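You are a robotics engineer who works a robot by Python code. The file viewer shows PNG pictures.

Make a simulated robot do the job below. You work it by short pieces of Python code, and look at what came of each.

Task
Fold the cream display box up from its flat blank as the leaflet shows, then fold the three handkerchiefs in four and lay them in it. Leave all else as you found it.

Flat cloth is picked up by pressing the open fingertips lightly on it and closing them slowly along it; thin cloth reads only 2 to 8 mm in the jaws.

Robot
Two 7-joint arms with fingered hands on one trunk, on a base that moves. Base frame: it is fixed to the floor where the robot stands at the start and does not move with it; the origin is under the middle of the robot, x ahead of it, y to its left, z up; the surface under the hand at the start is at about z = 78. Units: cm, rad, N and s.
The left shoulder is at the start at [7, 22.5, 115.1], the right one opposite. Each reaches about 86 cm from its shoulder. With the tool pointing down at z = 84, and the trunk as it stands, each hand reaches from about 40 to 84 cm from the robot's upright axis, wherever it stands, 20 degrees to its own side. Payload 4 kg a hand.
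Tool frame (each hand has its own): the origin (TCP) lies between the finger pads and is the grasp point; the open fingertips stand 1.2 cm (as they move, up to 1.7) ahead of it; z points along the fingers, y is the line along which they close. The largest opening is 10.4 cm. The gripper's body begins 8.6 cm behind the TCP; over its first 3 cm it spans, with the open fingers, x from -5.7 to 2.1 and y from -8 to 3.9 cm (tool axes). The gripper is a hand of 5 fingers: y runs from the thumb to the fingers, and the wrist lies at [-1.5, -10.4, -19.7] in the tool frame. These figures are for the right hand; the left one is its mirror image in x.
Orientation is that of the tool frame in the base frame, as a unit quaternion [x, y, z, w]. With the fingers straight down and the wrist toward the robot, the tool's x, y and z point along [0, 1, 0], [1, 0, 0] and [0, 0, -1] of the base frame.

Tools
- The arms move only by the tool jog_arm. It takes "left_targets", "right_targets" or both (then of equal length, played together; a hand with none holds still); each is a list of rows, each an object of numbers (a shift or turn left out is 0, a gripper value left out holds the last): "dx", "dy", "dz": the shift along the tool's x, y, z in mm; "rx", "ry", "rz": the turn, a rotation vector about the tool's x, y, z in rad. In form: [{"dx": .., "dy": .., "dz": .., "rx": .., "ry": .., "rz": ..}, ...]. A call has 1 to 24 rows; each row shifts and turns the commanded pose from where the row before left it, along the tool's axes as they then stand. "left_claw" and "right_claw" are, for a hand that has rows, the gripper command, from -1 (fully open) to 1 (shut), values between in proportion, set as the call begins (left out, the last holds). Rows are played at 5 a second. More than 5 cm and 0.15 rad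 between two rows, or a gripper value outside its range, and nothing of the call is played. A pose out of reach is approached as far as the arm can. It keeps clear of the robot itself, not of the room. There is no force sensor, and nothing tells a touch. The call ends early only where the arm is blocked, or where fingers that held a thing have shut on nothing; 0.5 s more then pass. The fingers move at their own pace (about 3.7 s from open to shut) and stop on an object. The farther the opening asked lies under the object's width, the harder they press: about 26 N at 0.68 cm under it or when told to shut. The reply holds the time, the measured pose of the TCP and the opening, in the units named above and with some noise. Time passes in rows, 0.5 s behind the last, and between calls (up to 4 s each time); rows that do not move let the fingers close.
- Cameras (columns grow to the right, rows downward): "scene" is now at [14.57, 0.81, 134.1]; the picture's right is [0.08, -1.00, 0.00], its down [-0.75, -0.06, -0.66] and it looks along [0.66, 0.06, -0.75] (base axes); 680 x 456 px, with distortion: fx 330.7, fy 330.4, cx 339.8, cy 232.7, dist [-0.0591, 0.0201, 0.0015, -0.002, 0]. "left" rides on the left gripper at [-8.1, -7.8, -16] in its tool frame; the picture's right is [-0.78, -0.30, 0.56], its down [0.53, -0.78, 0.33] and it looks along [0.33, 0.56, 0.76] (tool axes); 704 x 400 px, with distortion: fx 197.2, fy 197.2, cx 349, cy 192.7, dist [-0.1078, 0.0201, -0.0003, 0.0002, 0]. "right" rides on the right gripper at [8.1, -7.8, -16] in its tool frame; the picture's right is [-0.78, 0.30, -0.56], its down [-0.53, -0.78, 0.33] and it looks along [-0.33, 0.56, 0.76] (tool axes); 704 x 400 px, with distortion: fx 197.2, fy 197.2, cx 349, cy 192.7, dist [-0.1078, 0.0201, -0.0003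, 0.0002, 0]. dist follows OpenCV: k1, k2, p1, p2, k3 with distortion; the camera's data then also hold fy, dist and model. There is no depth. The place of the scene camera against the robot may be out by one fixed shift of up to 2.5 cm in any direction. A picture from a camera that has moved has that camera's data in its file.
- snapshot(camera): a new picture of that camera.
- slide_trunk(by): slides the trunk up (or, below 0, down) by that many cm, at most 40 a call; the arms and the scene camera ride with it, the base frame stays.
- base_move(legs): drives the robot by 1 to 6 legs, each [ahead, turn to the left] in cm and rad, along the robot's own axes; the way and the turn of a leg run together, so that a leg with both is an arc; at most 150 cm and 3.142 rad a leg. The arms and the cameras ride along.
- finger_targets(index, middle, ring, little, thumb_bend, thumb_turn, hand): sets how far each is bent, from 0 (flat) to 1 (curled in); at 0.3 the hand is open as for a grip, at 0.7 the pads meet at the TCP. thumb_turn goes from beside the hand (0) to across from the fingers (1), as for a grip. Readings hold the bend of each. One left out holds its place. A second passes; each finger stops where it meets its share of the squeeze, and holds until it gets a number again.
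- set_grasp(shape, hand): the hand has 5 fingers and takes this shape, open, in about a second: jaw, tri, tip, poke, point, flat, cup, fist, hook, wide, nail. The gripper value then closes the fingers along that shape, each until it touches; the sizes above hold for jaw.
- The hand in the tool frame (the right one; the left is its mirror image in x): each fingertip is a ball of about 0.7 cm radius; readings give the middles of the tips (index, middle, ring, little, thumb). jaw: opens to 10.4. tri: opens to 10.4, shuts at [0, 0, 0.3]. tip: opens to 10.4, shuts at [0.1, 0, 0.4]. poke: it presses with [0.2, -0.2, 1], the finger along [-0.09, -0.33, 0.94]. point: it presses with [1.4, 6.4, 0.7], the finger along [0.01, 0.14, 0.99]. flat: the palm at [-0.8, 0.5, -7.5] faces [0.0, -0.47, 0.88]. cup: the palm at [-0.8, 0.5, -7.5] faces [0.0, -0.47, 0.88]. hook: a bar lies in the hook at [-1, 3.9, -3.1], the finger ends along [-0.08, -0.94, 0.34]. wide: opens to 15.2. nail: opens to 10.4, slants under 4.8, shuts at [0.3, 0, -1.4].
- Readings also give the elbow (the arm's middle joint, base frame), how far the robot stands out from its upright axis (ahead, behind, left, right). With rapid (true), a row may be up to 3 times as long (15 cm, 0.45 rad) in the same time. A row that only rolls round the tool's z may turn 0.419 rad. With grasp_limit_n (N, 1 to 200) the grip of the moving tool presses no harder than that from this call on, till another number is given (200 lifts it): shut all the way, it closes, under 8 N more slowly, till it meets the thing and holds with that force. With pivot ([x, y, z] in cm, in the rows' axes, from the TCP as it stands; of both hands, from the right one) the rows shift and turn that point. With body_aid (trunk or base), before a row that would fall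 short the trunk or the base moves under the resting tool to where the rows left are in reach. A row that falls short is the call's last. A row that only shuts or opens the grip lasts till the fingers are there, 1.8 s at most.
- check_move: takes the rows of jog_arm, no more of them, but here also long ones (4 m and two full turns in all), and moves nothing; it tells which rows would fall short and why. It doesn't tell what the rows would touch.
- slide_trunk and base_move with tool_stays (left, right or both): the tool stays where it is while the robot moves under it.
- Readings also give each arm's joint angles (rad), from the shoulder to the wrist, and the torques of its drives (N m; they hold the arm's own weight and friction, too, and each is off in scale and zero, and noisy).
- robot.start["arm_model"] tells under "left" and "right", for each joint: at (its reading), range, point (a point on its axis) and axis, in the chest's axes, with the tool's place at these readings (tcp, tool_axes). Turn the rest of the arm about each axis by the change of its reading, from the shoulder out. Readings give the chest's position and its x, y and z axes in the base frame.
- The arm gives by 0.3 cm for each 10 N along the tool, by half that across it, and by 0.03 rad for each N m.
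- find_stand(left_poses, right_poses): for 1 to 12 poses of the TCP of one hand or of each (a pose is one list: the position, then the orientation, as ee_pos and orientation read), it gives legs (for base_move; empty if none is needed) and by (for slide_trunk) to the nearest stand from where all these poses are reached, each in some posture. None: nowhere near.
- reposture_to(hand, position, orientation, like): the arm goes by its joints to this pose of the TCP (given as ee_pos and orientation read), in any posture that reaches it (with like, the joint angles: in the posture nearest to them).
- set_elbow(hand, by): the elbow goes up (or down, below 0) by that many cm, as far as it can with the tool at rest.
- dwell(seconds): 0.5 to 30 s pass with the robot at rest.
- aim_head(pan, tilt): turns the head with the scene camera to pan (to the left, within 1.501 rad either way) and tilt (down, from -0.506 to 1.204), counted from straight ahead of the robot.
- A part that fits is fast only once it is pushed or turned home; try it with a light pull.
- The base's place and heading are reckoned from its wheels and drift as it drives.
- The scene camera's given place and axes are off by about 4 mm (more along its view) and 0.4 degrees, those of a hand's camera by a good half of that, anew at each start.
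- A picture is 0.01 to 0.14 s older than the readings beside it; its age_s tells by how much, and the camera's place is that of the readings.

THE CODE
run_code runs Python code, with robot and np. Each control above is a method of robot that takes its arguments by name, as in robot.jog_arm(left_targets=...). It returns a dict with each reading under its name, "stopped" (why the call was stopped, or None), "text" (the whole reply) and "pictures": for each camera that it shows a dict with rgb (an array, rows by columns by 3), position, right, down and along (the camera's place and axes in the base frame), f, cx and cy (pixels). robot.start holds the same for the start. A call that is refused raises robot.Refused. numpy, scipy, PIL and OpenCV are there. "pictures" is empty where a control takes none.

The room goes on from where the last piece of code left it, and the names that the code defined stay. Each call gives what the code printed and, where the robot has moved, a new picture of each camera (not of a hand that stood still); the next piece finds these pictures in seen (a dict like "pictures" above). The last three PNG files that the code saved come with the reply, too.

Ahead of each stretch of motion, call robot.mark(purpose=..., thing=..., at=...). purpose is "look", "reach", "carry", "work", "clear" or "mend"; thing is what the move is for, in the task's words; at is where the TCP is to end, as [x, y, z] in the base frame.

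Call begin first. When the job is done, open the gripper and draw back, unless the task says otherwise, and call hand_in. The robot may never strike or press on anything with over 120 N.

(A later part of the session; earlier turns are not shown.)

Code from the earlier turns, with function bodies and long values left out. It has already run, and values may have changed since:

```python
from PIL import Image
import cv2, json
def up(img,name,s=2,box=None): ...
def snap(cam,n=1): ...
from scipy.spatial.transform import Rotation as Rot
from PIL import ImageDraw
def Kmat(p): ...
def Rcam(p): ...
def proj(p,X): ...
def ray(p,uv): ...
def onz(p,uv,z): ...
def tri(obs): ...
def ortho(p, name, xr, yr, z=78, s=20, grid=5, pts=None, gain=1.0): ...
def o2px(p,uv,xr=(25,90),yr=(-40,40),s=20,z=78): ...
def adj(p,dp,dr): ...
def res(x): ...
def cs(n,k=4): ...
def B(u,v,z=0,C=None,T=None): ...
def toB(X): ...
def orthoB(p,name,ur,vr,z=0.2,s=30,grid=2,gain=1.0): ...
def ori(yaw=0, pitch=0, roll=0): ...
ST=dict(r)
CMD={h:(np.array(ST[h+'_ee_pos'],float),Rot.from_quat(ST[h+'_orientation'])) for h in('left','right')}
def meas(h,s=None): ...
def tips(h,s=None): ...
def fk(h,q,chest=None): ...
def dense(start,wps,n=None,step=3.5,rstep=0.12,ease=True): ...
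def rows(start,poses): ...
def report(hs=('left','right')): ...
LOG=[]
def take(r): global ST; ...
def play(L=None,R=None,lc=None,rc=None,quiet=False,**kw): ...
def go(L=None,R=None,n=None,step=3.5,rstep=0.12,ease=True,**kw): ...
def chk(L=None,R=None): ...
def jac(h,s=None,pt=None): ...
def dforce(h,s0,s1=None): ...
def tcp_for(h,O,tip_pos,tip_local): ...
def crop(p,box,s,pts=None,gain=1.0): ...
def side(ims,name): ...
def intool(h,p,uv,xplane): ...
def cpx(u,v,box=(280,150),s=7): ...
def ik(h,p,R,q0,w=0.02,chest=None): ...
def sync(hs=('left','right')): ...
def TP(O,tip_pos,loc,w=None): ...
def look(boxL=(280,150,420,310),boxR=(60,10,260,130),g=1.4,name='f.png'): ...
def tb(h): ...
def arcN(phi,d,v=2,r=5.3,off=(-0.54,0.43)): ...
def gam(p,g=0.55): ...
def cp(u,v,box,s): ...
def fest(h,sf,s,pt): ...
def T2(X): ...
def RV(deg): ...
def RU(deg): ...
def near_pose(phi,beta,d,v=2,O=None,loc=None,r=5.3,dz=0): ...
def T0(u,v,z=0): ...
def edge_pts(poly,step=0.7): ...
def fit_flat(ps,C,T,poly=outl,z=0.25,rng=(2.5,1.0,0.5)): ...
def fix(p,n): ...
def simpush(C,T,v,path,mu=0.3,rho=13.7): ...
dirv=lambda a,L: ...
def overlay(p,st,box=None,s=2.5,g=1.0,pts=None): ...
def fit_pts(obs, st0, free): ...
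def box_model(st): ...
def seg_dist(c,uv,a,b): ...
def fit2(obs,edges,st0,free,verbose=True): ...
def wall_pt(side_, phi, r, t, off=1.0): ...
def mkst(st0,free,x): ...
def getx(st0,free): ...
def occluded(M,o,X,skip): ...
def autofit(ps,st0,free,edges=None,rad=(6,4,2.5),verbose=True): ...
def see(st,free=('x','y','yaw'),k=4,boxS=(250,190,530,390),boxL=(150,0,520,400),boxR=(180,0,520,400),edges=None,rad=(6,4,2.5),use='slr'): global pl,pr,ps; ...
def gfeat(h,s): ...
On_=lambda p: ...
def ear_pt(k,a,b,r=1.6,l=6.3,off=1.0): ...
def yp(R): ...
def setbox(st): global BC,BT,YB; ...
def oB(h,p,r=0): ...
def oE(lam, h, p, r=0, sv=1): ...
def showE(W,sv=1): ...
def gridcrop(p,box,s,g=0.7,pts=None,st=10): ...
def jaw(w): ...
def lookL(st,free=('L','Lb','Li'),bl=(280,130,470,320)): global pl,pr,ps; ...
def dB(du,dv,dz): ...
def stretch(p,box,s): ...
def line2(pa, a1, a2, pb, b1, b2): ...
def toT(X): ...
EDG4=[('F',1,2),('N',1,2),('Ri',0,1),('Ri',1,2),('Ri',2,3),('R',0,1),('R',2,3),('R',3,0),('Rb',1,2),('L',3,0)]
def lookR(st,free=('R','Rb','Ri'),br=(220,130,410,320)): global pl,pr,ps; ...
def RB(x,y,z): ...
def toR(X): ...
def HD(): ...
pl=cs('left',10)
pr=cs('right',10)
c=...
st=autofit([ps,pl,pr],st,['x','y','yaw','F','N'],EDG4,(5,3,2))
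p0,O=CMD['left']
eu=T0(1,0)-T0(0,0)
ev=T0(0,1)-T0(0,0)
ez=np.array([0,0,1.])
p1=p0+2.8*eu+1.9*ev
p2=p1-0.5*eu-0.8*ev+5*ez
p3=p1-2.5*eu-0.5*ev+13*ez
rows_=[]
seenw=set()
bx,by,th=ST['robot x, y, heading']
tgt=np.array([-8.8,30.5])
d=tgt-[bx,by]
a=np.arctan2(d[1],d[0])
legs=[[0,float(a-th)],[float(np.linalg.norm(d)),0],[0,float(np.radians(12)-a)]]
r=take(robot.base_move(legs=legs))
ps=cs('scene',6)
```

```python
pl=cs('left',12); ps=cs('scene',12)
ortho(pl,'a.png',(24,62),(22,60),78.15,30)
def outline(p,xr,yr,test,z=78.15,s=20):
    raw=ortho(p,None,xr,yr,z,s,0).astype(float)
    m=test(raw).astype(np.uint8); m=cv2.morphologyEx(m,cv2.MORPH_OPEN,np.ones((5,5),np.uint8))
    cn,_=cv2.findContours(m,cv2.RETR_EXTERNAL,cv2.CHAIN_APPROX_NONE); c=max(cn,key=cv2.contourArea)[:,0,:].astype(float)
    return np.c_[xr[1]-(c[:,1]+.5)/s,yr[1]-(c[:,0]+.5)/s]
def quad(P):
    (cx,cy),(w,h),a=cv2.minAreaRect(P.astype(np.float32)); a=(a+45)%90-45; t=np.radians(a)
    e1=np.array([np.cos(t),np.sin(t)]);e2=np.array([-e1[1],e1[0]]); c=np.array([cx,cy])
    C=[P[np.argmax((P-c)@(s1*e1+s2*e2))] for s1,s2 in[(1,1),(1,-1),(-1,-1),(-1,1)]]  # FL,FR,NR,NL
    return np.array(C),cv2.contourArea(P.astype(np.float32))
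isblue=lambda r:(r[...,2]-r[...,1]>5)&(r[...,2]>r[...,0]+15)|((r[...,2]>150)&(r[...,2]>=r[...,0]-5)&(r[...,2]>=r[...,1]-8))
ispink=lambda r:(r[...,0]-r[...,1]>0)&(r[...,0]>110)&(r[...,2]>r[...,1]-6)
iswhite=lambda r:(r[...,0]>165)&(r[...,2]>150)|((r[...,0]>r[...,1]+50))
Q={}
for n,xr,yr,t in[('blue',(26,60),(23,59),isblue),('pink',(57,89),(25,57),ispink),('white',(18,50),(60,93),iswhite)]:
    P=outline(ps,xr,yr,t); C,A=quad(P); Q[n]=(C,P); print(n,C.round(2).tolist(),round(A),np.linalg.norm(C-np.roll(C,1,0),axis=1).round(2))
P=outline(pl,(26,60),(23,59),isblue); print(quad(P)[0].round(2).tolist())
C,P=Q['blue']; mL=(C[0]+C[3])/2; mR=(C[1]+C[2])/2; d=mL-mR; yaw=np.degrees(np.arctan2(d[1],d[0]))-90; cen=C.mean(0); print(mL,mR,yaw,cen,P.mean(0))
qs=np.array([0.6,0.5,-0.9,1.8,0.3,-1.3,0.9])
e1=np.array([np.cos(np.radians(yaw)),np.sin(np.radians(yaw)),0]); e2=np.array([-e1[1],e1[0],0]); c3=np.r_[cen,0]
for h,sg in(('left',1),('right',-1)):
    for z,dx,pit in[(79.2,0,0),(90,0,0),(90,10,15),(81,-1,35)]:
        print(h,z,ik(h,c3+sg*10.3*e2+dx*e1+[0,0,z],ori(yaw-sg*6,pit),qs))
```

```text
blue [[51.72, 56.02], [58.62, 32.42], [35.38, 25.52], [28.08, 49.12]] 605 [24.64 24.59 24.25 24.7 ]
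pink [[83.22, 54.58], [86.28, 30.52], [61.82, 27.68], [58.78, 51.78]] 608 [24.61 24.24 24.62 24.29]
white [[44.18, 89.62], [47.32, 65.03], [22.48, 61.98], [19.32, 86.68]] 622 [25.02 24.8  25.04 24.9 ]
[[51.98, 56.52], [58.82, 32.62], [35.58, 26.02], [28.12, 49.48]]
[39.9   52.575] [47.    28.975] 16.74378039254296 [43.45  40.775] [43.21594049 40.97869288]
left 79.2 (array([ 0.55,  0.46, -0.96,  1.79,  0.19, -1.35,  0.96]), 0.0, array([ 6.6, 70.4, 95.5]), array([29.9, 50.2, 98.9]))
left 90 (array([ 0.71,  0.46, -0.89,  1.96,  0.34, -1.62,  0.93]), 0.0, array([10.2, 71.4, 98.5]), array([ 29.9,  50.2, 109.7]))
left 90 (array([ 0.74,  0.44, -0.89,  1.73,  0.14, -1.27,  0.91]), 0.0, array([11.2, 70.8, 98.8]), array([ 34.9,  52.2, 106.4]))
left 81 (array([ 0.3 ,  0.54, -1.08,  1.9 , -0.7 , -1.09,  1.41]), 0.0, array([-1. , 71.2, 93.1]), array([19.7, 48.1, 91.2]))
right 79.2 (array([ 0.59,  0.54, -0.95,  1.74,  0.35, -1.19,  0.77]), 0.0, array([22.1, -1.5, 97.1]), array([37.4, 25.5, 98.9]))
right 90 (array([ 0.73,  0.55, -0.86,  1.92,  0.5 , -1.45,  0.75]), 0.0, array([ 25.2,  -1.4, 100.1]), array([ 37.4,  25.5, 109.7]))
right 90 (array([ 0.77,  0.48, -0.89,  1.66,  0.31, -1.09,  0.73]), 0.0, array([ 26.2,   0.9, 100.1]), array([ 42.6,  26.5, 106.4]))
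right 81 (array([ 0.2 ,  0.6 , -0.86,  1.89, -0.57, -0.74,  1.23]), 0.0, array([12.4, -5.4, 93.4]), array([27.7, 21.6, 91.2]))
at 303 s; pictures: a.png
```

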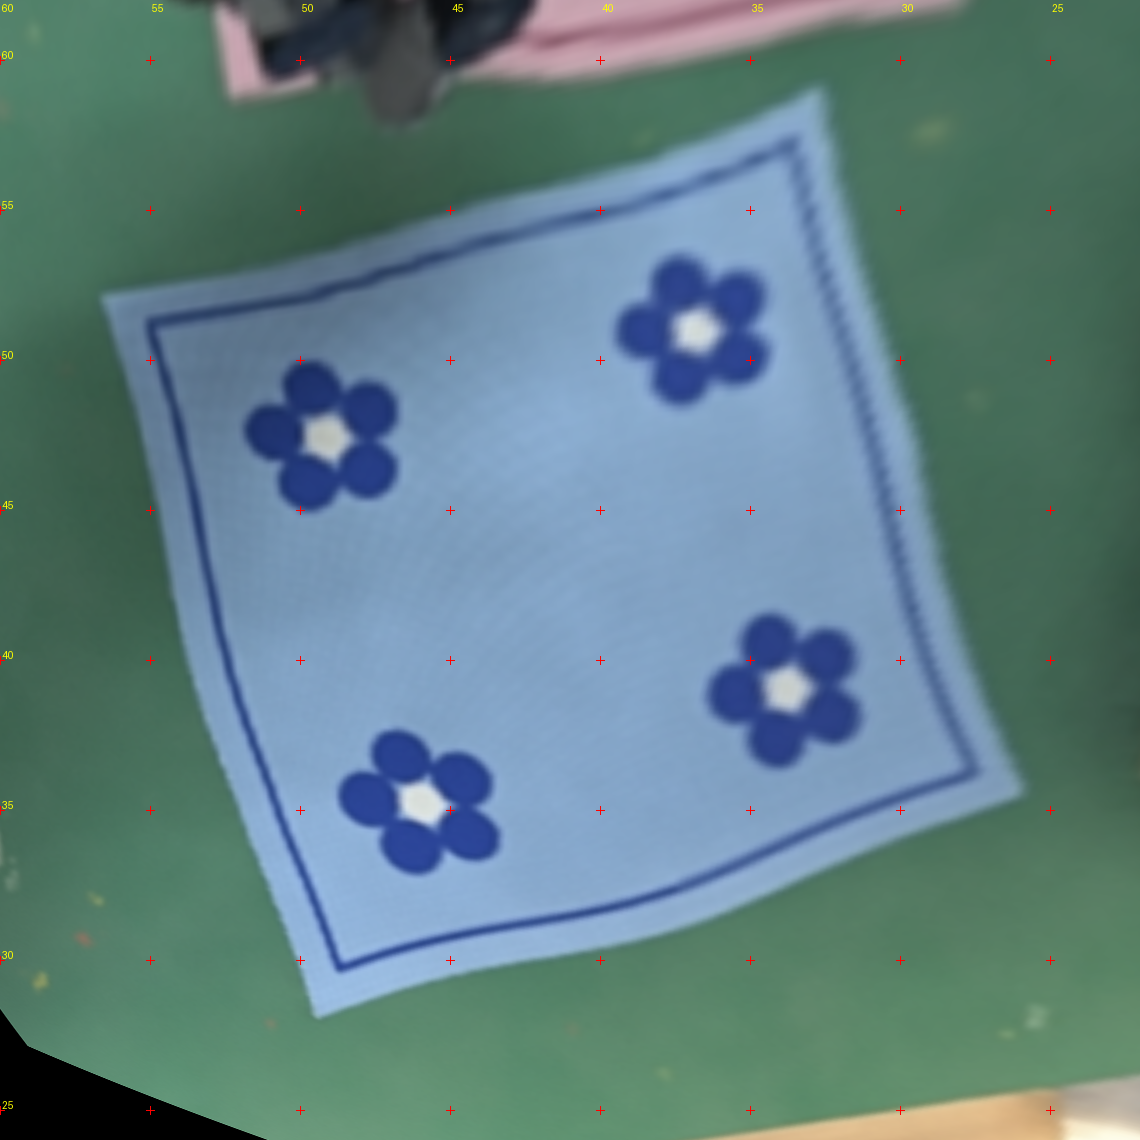

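```python
def frame(c,yaw):
    t=np.radians(yaw); e1=np.array([np.cos(t),np.sin(t),0]); e2=np.array([-e1[1],e1[0],0]); c=np.array([c[0],c[1],78.0])
    F=lambda a,b,z=0: c+a*e1+b*e2+np.array([0,0,z])
    Fi=lambda X: np.array([(np.array(X)-c)@e1,(np.array(X)-c)@e2,X[2]-78])
    return F,Fi
def oC(yaw,toe,pit,roll=0):
    # heading yaw+toe, then pitched about the cloth's own cross axis
    t=np.radians(yaw); e2=np.array([-np.sin(t),np.cos(t),0])
    return Rot.from_rotvec(-np.radians(pit)*e2)*ori(yaw+toe,0,roll)
YC=16.7; F,Fi=frame((43.45,41.05),YC)
print(yp(oC(YC,0,20)))
for h,sg in(('left',1),('right',-1)):
    p=F(0,sg*12.5,12); O=oC(YC,-sg*6,0)
    q=ik(h,p,O,qs)[0]
    robot.mark(purpose='reach',thing='blue handkerchief',at=p.tolist())
    r=take(robot.reposture_to(hand=h,position=p.tolist(),orientation=O.as_quat().tolist(),like=q.tolist())); CMD[h]=(p,O)
    print(r['time']); report([h])
print(chk(L=[(F(0,10.3,1.2),oC(YC,-6,0))],R=[(F(0,-10.3,1.2),oC(YC,6,0))])['text'])
```

```text
[16.7 20.  -0. ]
307.1
left pos [39.78 53.   89.98] err [-0.08 -0.02 -0.02] rot err [-0.001 -0.004 -0.003] w 0.11 jaw bend [0.71, 0.7, 0.71, 0.71, 0.66, 1.0]
   q [0.668, 0.52, -0.833, 1.997, 0.367, -1.595, 0.894] tq [13.13, 1.85, 5.79, 4.42, -0.46, 0.52, 0.11] elbow [8.5, 72.9, 98.4]
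311.2
right pos [47.08 29.1  90.01] err [0.04 0.02 0.01] rot err [ 0.002 -0.001 -0.002] w 0.0 jaw bend [0.7, 0.71, 0.71, 0.71, 0.7, 1.0]
   q [0.709, 0.588, -0.819, 1.922, 0.518, -1.435, 0.712] tq [16.99, 3.27, 5.75, 3.39, -0.7, 0.67, -0.1] elbow [24.5, -2.7, 100.1]
every row is in reach
left fingertips at the last pose, as now bent (base frame): [[40.8, 50.3, 78.8], [40.8, 52.2, 78.7], [40.4, 53.7, 79.1], [40.3, 55.2, 80.4], [40.1, 51.3, 79.3]]
right fingertips at the last pose, as now bent (base frame): [[46.5, 31.9, 78.8], [47.0, 30.2, 78.8], [47.8, 28.8, 79.2], [48.6, 27.5, 80.4], [45.9, 31.0, 78.9]]
at 311 s; pictures: scene, right, left
```

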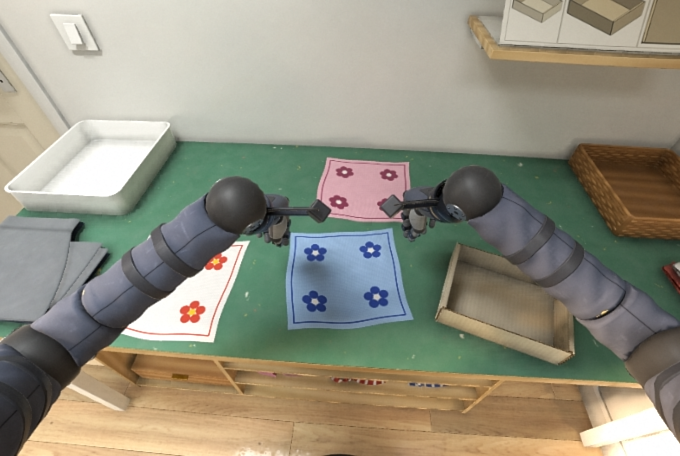

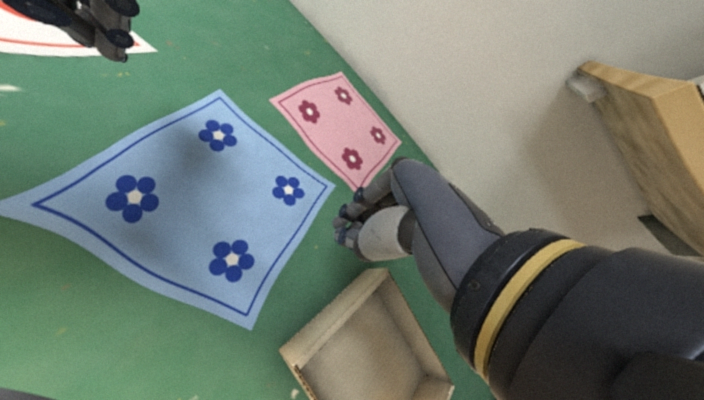

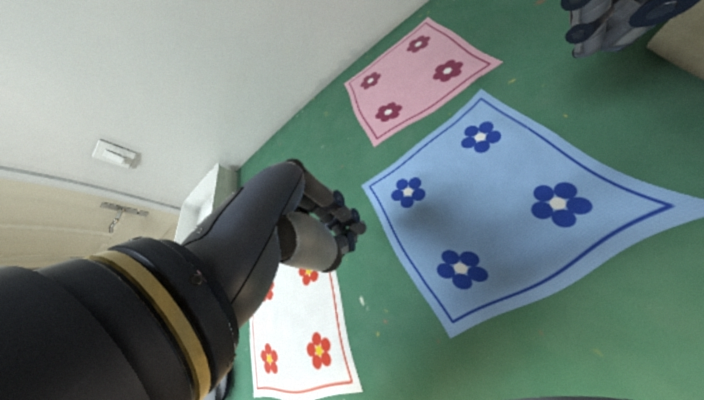

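```python
pl=cs('left',6);pr=cs('right',6)
for p in(pl,pr):
    P=outline(p,(26,60),(23,59),isblue); L_=np.array([Fi(np.r_[x,78]) for x in P])
    m=np.abs(L_[:,0])<3; print('b range',L_[m&(L_[:,1]>0),1].mean().round(2),L_[m&(L_[:,1]<0),1].mean().round(2),end=' | ')
    for b in(-10,0,10):
        m=np.abs(L_[:,1]-b)<1; print(b,L_[m&(L_[:,0]>0),0].mean().round(2),L_[m&(L_[:,0]<0),0].mean().round(2),end='; ')
    print()
W0=6.0; c0=1-W0/5.2
OLc=oC(YC,-9,-1.2); ORc=oC(YC,9,-1.2)
robot.mark(purpose='reach',thing='blue handkerchief: both ends of its middle line',at=F(0,10.3,1.0).tolist())
Ls=dense(CMD['left'],[(F(0,10.3,2.6),OLc)],9)+[(F(0,10.3,z),OLc) for z in(1.9,1.35,1.0)]
Rs=dense(CMD['right'],[(F(0,-9.6,2.6),ORc)],9)+[(F(0,-9.6,z),ORc) for z in(1.9,1.35,1.0)]
print(chk(L=[Ls[-1]],R=[Rs[-1]])['text'][:80])
play(L=Ls,R=Rs,lc=c0,rc=c0)
tf=lambda h:np.array([Fi(t) for t in tips(h)]).round(2)
print(tf('left'));print(tf('right'))
```

```text
b range 13.07 -12.02 | -10 11.97 -12.23; 0 11.93 -13.06; 10 12.42 -12.32; 
b range 12.96 -11.99 | -10 11.9 -12.17; 0 11.88 -12.99; 10 12.38 -12.25; 
every row is in reach
left fingertips at the last pose, as now bent (base frame)
left pos [40.53 50.94 79.29] err [0.04 0.02 0.29] rot err [-0.002 -0.011 -0.003] w 5.97 jaw bend [0.47, 0.47, 0.47, 0.47, 0.48, 1.0]
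   q [0.541, 0.464, -0.92, 1.782, 0.234, -1.314, 0.878] tq [9.47, 1.36, 4.13, 5.04, 0.13, 0.28, 0.16] elbow [6.2, 70.6, 95.4]
right pos [46.26 31.91 79.23] err [0.05 0.06 0.23] rot err [ 0.005 -0.01  -0.002] w 5.91 jaw bend [0.47, 0.48, 0.47, 0.47, 0.48, 1.0]
   q [0.581, 0.501, -0.913, 1.721, 0.374, -1.189, 0.682] tq [13.31, 3.76, 3.39, 3.72, -0.34, 0.45, -0.17] elbow [21.9, -0.5, 96.5]
[[ 3.56  9.09  0.95]
 [ 3.95 10.85  0.83]
 [ 4.29 12.44  1.27]
 [ 4.62 13.93  2.43]
 [-3.69 10.95  1.01]]
[[  3.58  -8.35   0.72]
 [  3.71 -10.06   0.89]
 [  4.21 -11.8    1.15]
 [  4.63 -13.14   2.48]
 [ -3.72 -10.14   0.92]]
at 314 s; pictures: scene, right, left
```

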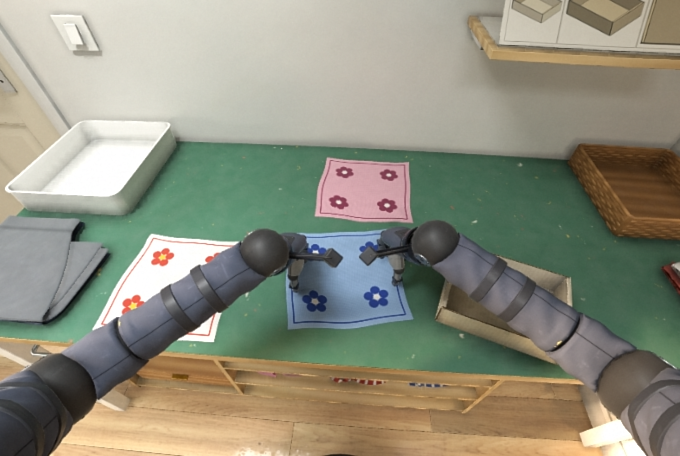

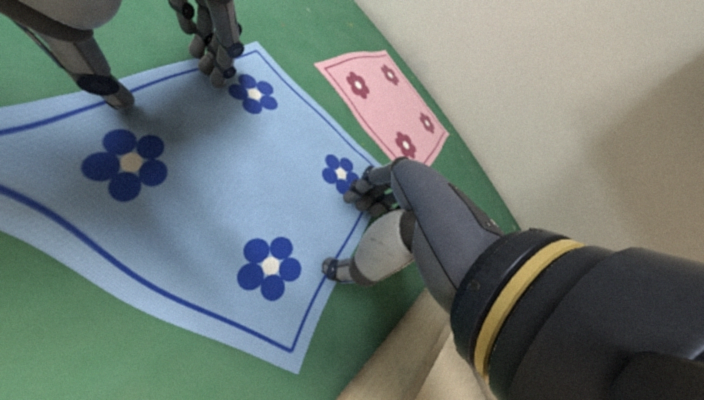

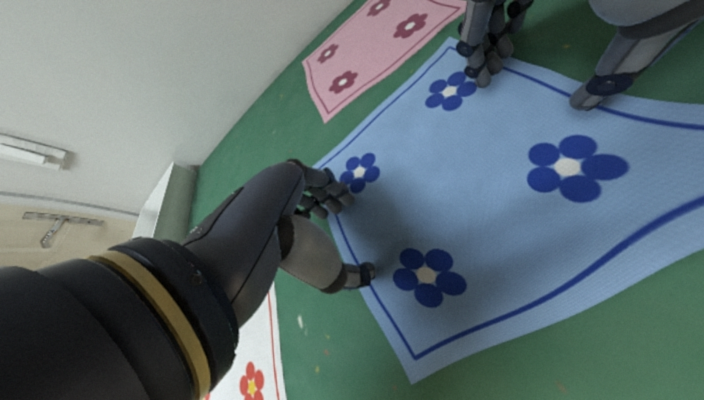

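```python
pl0=cs('left',8);pr0=cs('right',8)
robot.mark(purpose='work',thing='blue handkerchief: pinch up its middle line',at=F(0,10.3,1.0).tolist())
OLc=oC(YC,-9,-2.0); ORc=oC(YC,9,-2.0)
play(L=[(F(0,10.3,1.05),OLc)]*4,R=[(F(0,-9.6,1.02),ORc)]*4,lc=1-3.0/5.2,rc=1-3.0/5.2)
print(tf('left'));print(tf('right'))
pl=cs('left',8);pr=cs('right',8)
side([gridcrop(pr0,(40,0,300,160),3.5),gridcrop(pl0,(420,0,680,160),3.5)],'a.png')
side([gridcrop(pr,(40,0,300,160),3.5),gridcrop(pl,(420,0,680,160),3.5)],'b.png')
```

```text
left pos [40.55 50.91 79.24] err [ 0.06 -0.01  0.19] rot err [-0.003 -0.006 -0.003] w 3.48 jaw bend [0.59, 0.56, 0.59, 0.58, 0.58, 1.0]
   q [0.548, 0.459, -0.916, 1.773, 0.253, -1.326, 0.871] tq [10.04, 1.45, 4.1, 4.91, 0.05, 0.18, 0.13] elbow [6.5, 70.5, 95.5]
right pos [46.3  31.96 79.29] err [0.09 0.11 0.27] rot err [ 0.006 -0.005 -0.002] w 3.46 jaw bend [0.59, 0.53, 0.59, 0.59, 0.57, 1.0]
   q [0.59, 0.497, -0.911, 1.714, 0.391, -1.201, 0.675] tq [13.22, 2.76, 2.73, 3.13, 0.18, 0.06, -0.19] elbow [22.1, -0.3, 96.6]
[[ 2.12  9.32  0.84]
 [ 2.74 10.99  0.84]
 [ 2.73 12.72  1.23]
 [ 3.25 14.06  2.32]
 [-1.86 10.6   1.09]]
[[  2.09  -8.61   0.82]
 [  3.07 -10.12   0.86]
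 [  2.69 -11.96   1.22]
 [  3.2  -13.36   2.35]
 [ -2.16  -9.86   1.01]]
at 315 s; pictures: scene, right, left, a.png, b.png
```

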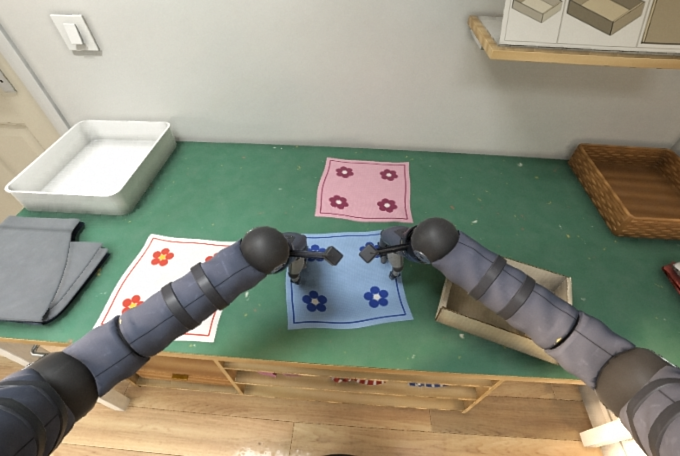

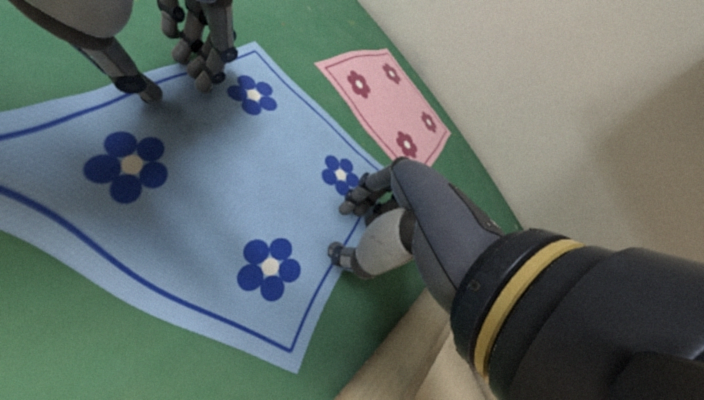

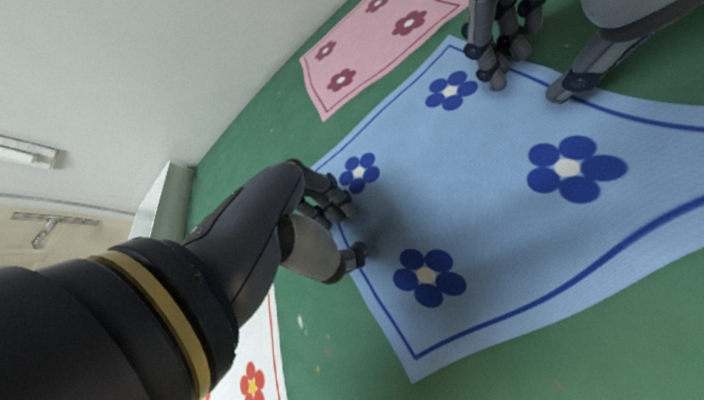

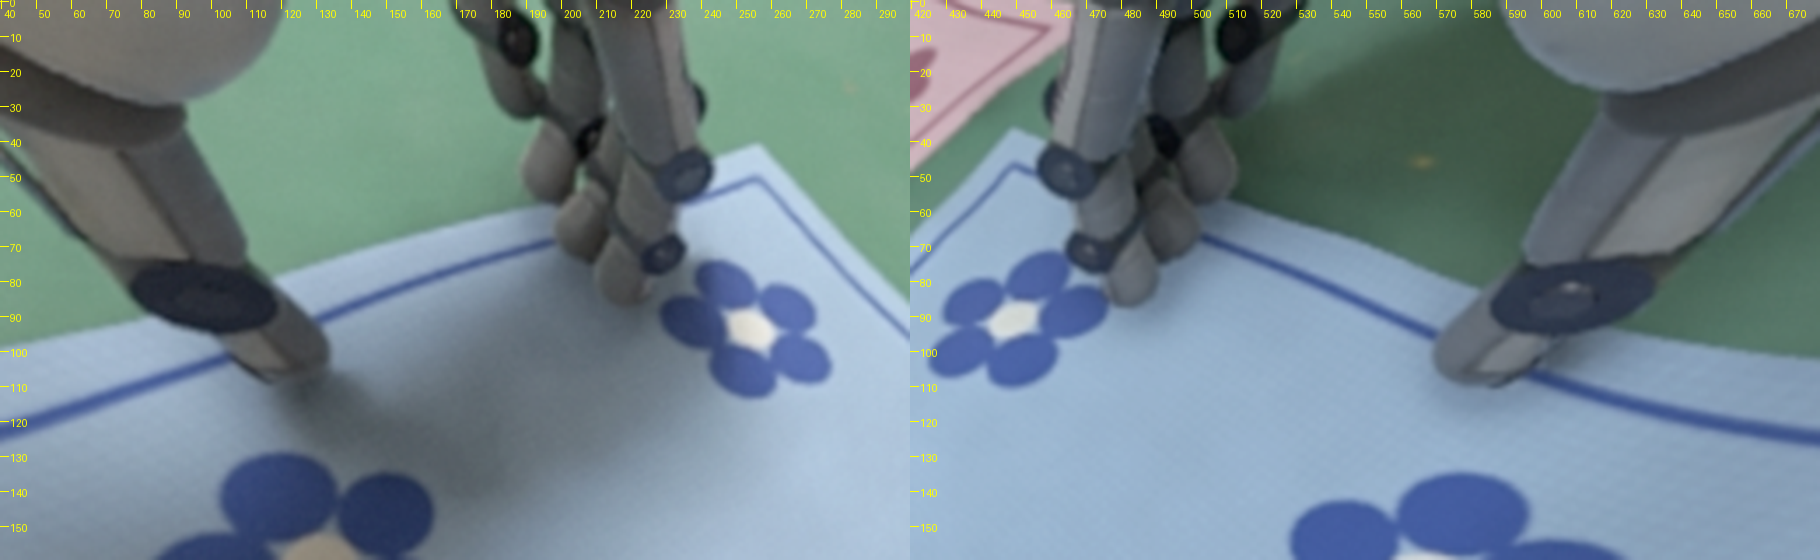

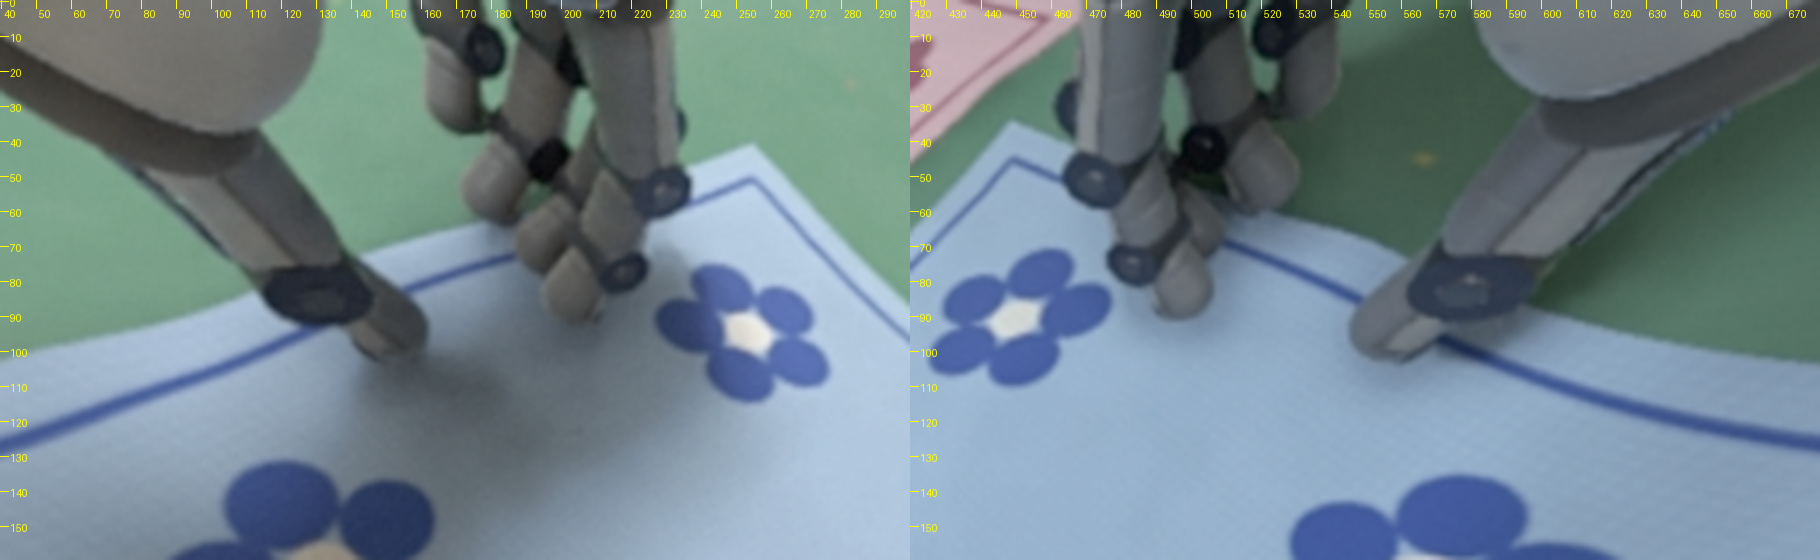

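```python
def orthoF(p,F,ar,br,z=0.15,s=25,grid=5,pts=None,g=1.0):
    H=int((ar[1]-ar[0])*s);W=int((br[1]-br[0])*s)
    A,Bv=np.meshgrid(ar[1]-(np.arange(H)+.5)/s,br[1]-(np.arange(W)+.5)/s,indexing='ij')
    o=F(0,0,z);e1=F(1,0,z)-o;e2=F(0,1,z)-o
    uv=np.nan_to_num(proj(p,o+A.reshape(-1,1)*e1+Bv.reshape(-1,1)*e2),nan=-10).astype(np.float32)
    raw=cv2.remap(p['rgb'],uv[:,0].reshape(H,W),uv[:,1].reshape(H,W),cv2.INTER_CUBIC)
    im=Image.fromarray((255*(raw/255.)**g).astype(np.uint8)); d=ImageDraw.Draw(im)
    for a in np.arange(np.ceil(ar[0]/grid)*grid,ar[1]+.01,grid):
        v=(ar[1]-a)*s; d.text((2,v-11),f"{a:g}",fill=(255,255,0))
        for b in np.arange(np.ceil(br[0]/grid)*grid,br[1]+.01,grid):
            u=(br[1]-b)*s; d.line([u-4,v,u+4,v],fill=(255,0,0)); d.line([u,v-4,u,v+4],fill=(255,0,0))
    for b in np.arange(np.ceil(br[0]/grid)*grid,br[1]+.01,grid): d.text(((br[1]-b)*s+2,2),f"{b:g}",fill=(255,255,0))
    if pts is not None:
        for q in pts:
            u=(br[1]-q[1])*s;v=(ar[1]-q[0])*s; d.ellipse([u-4,v-4,u+4,v+4],outline=(0,255,255))
    im.raw=raw
    return im
def flowers(p,F,guess,r=1.6):
    out=[]
    for a,b in guess:
        raw=orthoF(p,F,(a-r,a+r),(b-r,b+r),s=30).raw.astype(float); w=raw[...,0]+raw[...,1]
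        yy,xx=np.mgrid[:w.shape[0],:w.shape[1]]; cc=w.shape[0]/2
        m=(w>(np.percentile(w,97)+np.percentile(w,20))/2).astype(np.uint8); n,lab,stt,cen=cv2.connectedComponentsWithStats(m)
        if n<2: out.append([np.nan]*2); continue
        k=1+np.argmin(np.linalg.norm(cen[1:]-cc,axis=1)); out.append([a+r-(cen[k,1]+.5)/30,b+r-(cen[k,0]+.5)/30])
    return np.array(out).round(2)
g=[Fi([47.5,49.1,78])[:2],Fi([50.9,36.7,78])[:2],Fi([39,33.5,78])[:2],Fi([35.2,45.9,78])[:2]]
for p in(pl0,pl,pr0,pr): print(flowers(p,F,g).tolist())
side([gridcrop(pr,(130,10,250,120),8),gridcrop(pl,(470,10,600,120),7.5)],'b.png')
side([gridcrop(pr,(300,160,420,290),7,0.8),gridcrop(pl,(280,160,400,290),7,0.8)],'a.png')
```

```text
[[5.97, 6.5], [5.78, -6.18], [-6.47, -5.73], [-6.59, 6.94]]
[[5.85, 6.5], [5.63, -6.19], [-6.5, -5.76], [-6.62, 6.95]]
[[5.94, 6.41], [5.79, -6.24], [-6.46, -5.82], [-6.59, 6.86]]
[[5.82, 6.42], [5.65, -6.24], [-6.48, -5.82], [-6.62, 6.87]]
at 315 s; pictures: b.png, a.png
```

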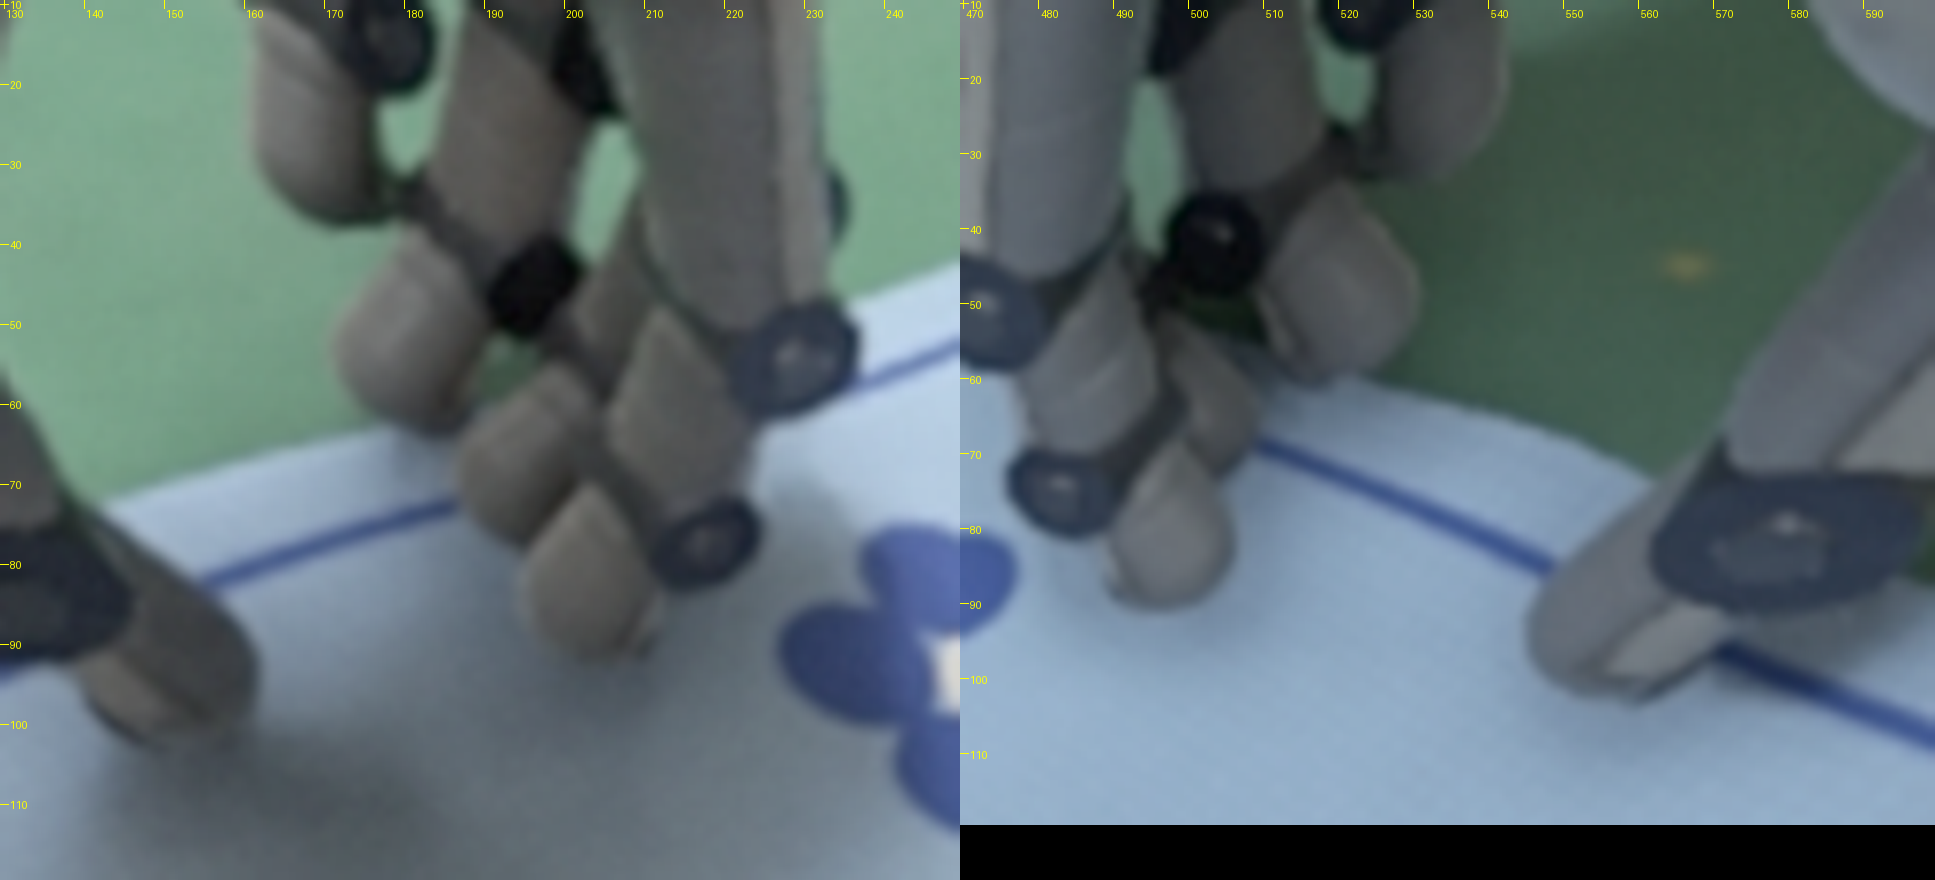

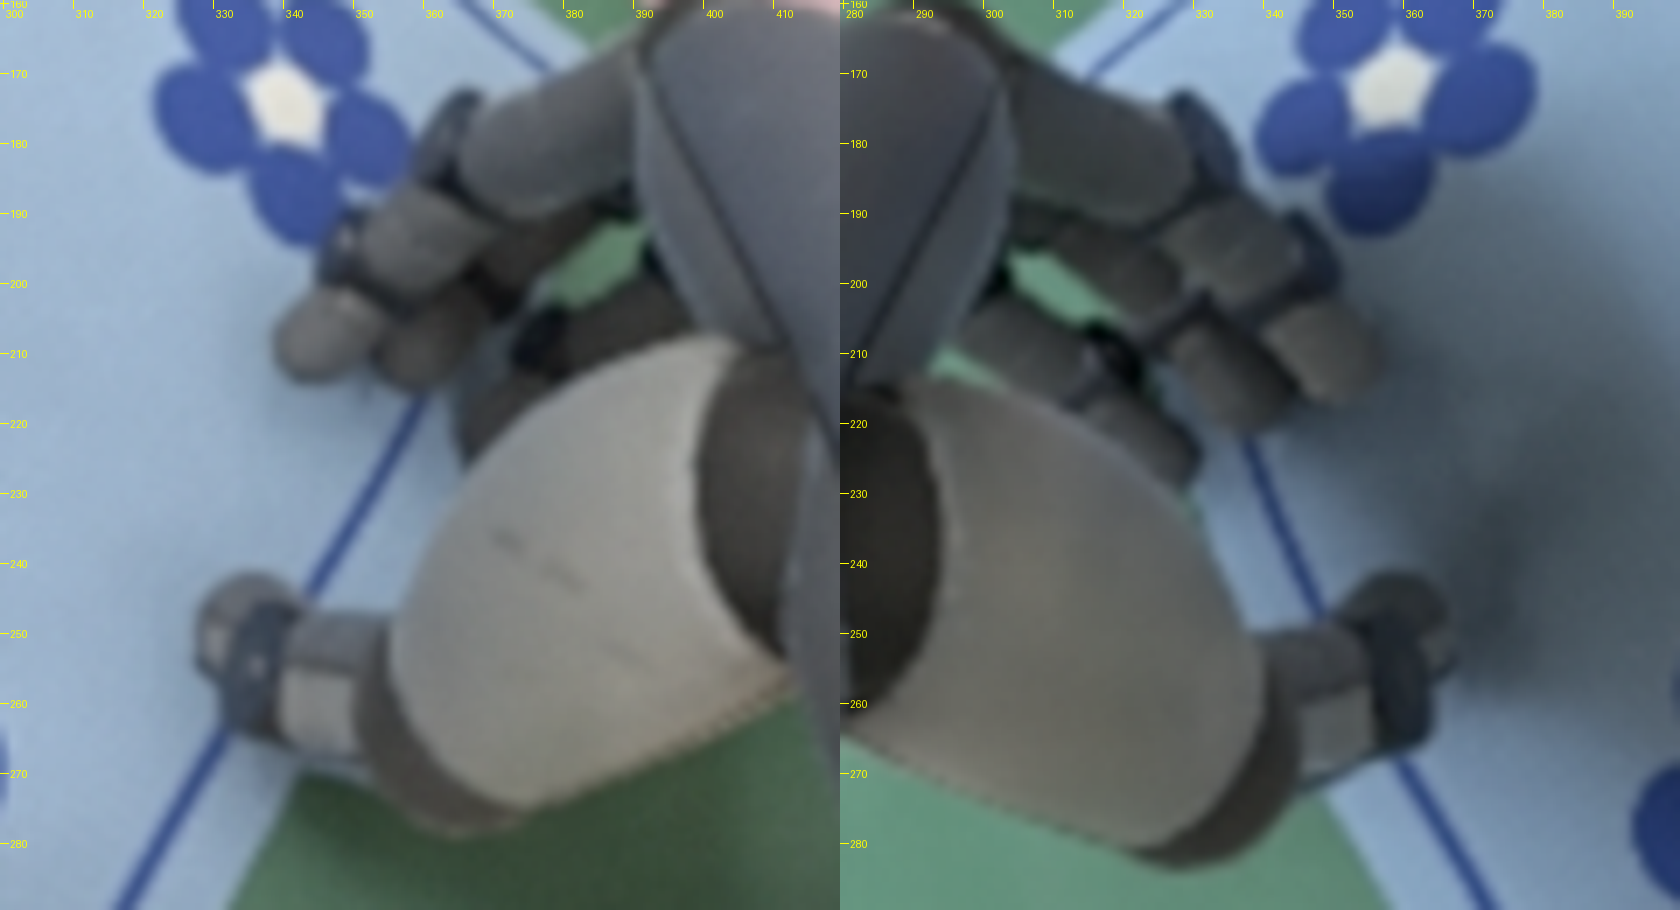

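```python
for i,s in enumerate(LOG[:12]):
    p,R=meas('left',s); print(i,s['time'],p.round(2),np.round(yp(R),1),s['left_width'],s['left_shape'],(tips('left',s)[:,2]-78).round(2),s['left_bend'],s['left_joint torques'][:4])
for i,s in list(enumerate(LOG))[-3:]:
  for h in('left','right'):
    p,R=meas(h,s); print(i,s['time'],p.round(2),np.round(yp(R),1),s[h+'_width'],(tips(h,s)[:,2]-78).round(2),s[h+'_bend'],s[h+'_fingertips'])
import glob; print(sorted(glob.glob('/workdir/runs/start0/*'))[:60])
```

```text
0 7.2 [43.92  6.12 79.24] [ 3.1 -0.2  0.1] 10.37 jaw [0.93 0.86 1.14 3.06 1.08] [0.3, 0.3, 0.3, 0.3, 0.3, 0.97] [9.3, 0.87, 4.37, 5.3]
1 8.0 [43.91  6.09 79.08] [ 3.2  1.1 -0. ] 10.37 jaw [0.91 0.84 1.12 3.03 0.75] [0.3, 0.3, 0.3, 0.3, 0.3, 0.97] [8.39, 0.09, 3.73, 4.19]
2 10.8 [41.9  19.78 79.11] [ 2.9  1.3 -0. ] 9.64 jaw [0.96 0.88 1.16 3.08 0.85] [0.3, 0.3, 0.3, 0.3, 0.36, 0.97] [5.98, 8.25, 4.96, 3.02]
3 21.5 [41.24 47.09 79.07] [3.4 1.9 0.1] 9.56 jaw [0.99 0.91 1.2  3.11 0.62] [0.3, 0.3, 0.3, 0.3, 0.37, 0.96] [3.88, 15.33, 4.95, -0.95]
4 26.6 [38.53 20.96 79.45] [ 3.2 -2.3  0.2] 10.18 jaw [0.94 0.86 1.14 3.08 1.51] [0.3, 0.3, 0.3, 0.3, 0.32, 0.97] [5.2, 7.22, 3.85, 4.01]
5 29.1 [38.57 32.84 79.44] [ 2.5 -2.3  0. ] 9.91 jaw [0.93 0.85 1.13 3.06 1.46] [0.3, 0.3, 0.3, 0.3, 0.33, 0.97] [4.4, 12.36, 4.79, 0.59]
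6 32.4 [37.4  49.82 79.45] [ 2.5 -2.4 -0. ] 9.91 jaw [0.93 0.85 1.12 3.05 1.48] [0.3, 0.3, 0.3, 0.3, 0.33, 0.97] [3.57, 15.61, 3.91, -1.97]
7 33.8 [37.21 49.99 81.3 ] [ 2.9 -2.9  0.1] 9.91 jaw [2.73 2.64 2.92 4.86 3.42] [0.3, 0.3, 0.3, 0.3, 0.33, 0.97] [4.98, 15.64, 5.6, -0.83]
8 34.7 [37.21 50.   81.31] [ 2.9 -2.9  0.1] 10.31 nail [2.65 7.85 8.53 8.95 3.43] [0.31, 0.92, 0.93, 0.92, 0.33, 0.97] [5.66, 15.13, 5.52, -0.68]
9 38.3 [41.94 14.03 86.97] [ 3.599e+02  4.800e+00 -1.000e-01] 2.83 nail [10.56 13.69 14.42 14.96 10.29] [0.71, 0.93, 0.95, 0.96, 0.5, 1.0] [12.25, 0.8, 4.69, 0.73]
10 40.1 [41.97 14.   96.89] [ 3.599e+02  4.700e+00 -2.000e-01] 2.83 nail [20.48 23.61 24.34 24.88 20.21] [0.71, 0.93, 0.95, 0.96, 0.5, 1.0] [12.26, 0.73, 5.36, 1.0]
11 44.6 [51.93  7.29 87.  ] [ 3.581e+02 -2.000e-01  1.000e-01] 2.83 nail [10.41 13.77 14.54 15.09 10.51] [0.71, 0.93, 0.95, 0.96, 0.5, 1.0] [11.51, 0.42, 5.62, 5.99]
135 311.2 [39.83 53.02 90.  ] [10.6  0.2 -0.1] 0.0 [11.69 11.48 11.81 13.22 12.06] [0.71, 0.7, 0.71, 0.71, 0.67, 1.0] [[-0.71, 0.13, 0.31], [1.19, 0.44, 0.52], [2.89, 0.4, 0.19], [4.17, 0.63, -1.22], [0.35, -0.15, -0.06]]
135 311.2 [47.08 29.1  90.01] [22.6  0.1  0.1] 0.0 [11.65 11.62 12.03 13.25 11.72] [0.7, 0.71, 0.71, 0.71, 0.7, 1.0] [[0.65, 0.39, 0.36], [-1.09, 0.14, 0.39], [-2.67, 0.37, -0.02], [-4.26, 0.65, -1.24], [0.08, -0.65, 0.29]]
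136 314.1 [40.53 50.94 79.29] [ 7.5 -0.6 -0.4] 5.97 [0.95 0.83 1.27 2.43 1.01] [0.47, 0.47, 0.47, 0.47, 0.48, 1.0] [[-0.64, 3.67, 0.31], [1.15, 3.77, 0.41], [2.78, 3.85, -0.04], [4.29, 3.93, -1.21], [0.04, -3.79, 0.32]]
136 314.1 [46.26 31.91 79.23] [25.6 -0.5  0.2] 5.91 [0.72 0.89 1.15 2.48 0.92] [0.47, 0.48, 0.47, 0.47, 0.48, 1.0] [[0.65, 3.66, 0.48], [-1.06, 3.53, 0.3], [-2.85, 3.75, 0.03], [-4.24, 3.95, -1.3], [0.01, -3.83, 0.35]]
137 315.4 [40.55 50.91 79.24] [ 7.5 -1.7 -0.5] 3.48 [0.84 0.84 1.23 2.32 1.09] [0.59, 0.56, 0.59, 0.58, 0.58, 1.0] [[-0.61, 2.2, 0.34], [1.13, 2.55, 0.32], [2.84, 2.25, -0.08], [4.23, 2.52, -1.19], [0.01, -1.94, 0.21]]
137 315.4 [46.3  31.96 79.29] [25.6 -1.5  0.5] 3.46 [0.82 0.86 1.22 2.35 1.01] [0.59, 0.53, 0.59, 0.59, 0.57, 1.0] [[0.6, 2.1, 0.42], [-1.05, 2.83, 0.34], [-2.8, 2.17, -0.01], [-4.25, 2.42, -1.16], [0.02, -2.29, 0.34]]
['/workdir/runs/start0/a.png', '/workdir/runs/start0/b.png', '/workdir/runs/start0/b1.png', '/workdir/runs/start0/b2.png', '/workdir/runs/start0/b3.png', '/workdir/runs/start0/c.png', '/workdir/runs/start0/c2.png', '/workdir/runs/start0/d.png', '/workdir/runs/start0/e.png', '/workdir/runs/start0/f.png', '/workdir/runs/start0/f2.png', '/workdir/runs/start0/g.png', '/workdir/runs/start0/leaf.png', '/workdir/runs/start0/now.json', '/workdir/runs/start0/o.png', '/workdir/runs/start0/o1.png', '/workdir/runs/start0/o2.png', '/workdir/runs/start0/o3.png', '/workdir/runs/start0/pics', '/workdir/runs/start0/printed.txt', '/workdir/runs/start0/s.png', '/workdir/runs/start0/s0.png', '/workdir/runs/start0/s1.png']
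at 315 s; pictures: none, as the robot has not moved
```

```python
OLc=oC(YC,-9,0.9); ORc=oC(YC,9,0.9)
robot.mark(purpose='mend',thing='blue handkerchief: grip anew with fully open fingers',at=F(-0.5,10.2,0.95).tolist())
zs=[1.5,1.9,2.0,2.0,2.0,2.0,2.0,2.0,2.0,1.9,1.6,1.25,0.95]
aa=np.interp(np.arange(13),[0,2,9,12],[0,0,-0.5,-0.5])
play(L=[(F(a,10.2,z),OLc) for a,z in zip(aa,zs)],R=[(F(a,-9.5,z),ORc) for a,z in zip(aa,zs)],lc=-1,rc=-1,quiet=True)
print(tf('left'));print(tf('right')); report()
pl0=cs('left',6);pr0=cs('right',6)
for p in(pl0,pr0): print(flowers(p,F,g).tolist())
```

```text
[[ 5.2   8.72  0.87]
 [ 5.72 10.37  0.8 ]
 [ 5.82 12.09  1.17]
 [ 5.47 13.7   2.9 ]
 [-6.42 11.25  0.79]]
[[  5.26  -7.94   1.  ]
 [  5.51  -9.57   0.8 ]
 [  5.88 -11.24   1.14]
 [  5.52 -12.79   2.85]
 [ -6.28 -10.39   0.84]]
left pos [40.03 50.73 79.09] err [-0.01  0.05  0.14] rot err [-0.002 -0.003 -0.003] w 9.72 jaw bend [0.3, 0.3, 0.3, 0.33, 0.34, 0.97]
   q [0.525, 0.476, -0.942, 1.808, 0.188, -1.302, 0.911] tq [10.13, 1.08, 4.8, 4.91, -0.2, 0.4, 0.09] elbow [5.7, 70.8, 95.3]
right pos [45.72 31.87 79.08] err [0.02 0.06 0.13] rot err [ 0.003  0.001 -0.002] w 9.48 jaw bend [0.31, 0.3, 0.3, 0.34, 0.35, 0.97]
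   q [0.553, 0.51, -0.913, 1.752, 0.33, -1.173, 0.702] tq [13.91, 2.78, 3.91, 3.68, -0.48, 0.45, -0.14] elbow [21.3, -0.9, 96.2]
[[5.91, 6.47], [6.01, -6.15], [-6.29, -5.74], [-6.58, 6.9]]
[[5.84, 6.39], [6.0, -6.17], [-6.29, -5.82], [-6.59, 6.81]]
at 319 s; pictures: scene, right, left
```

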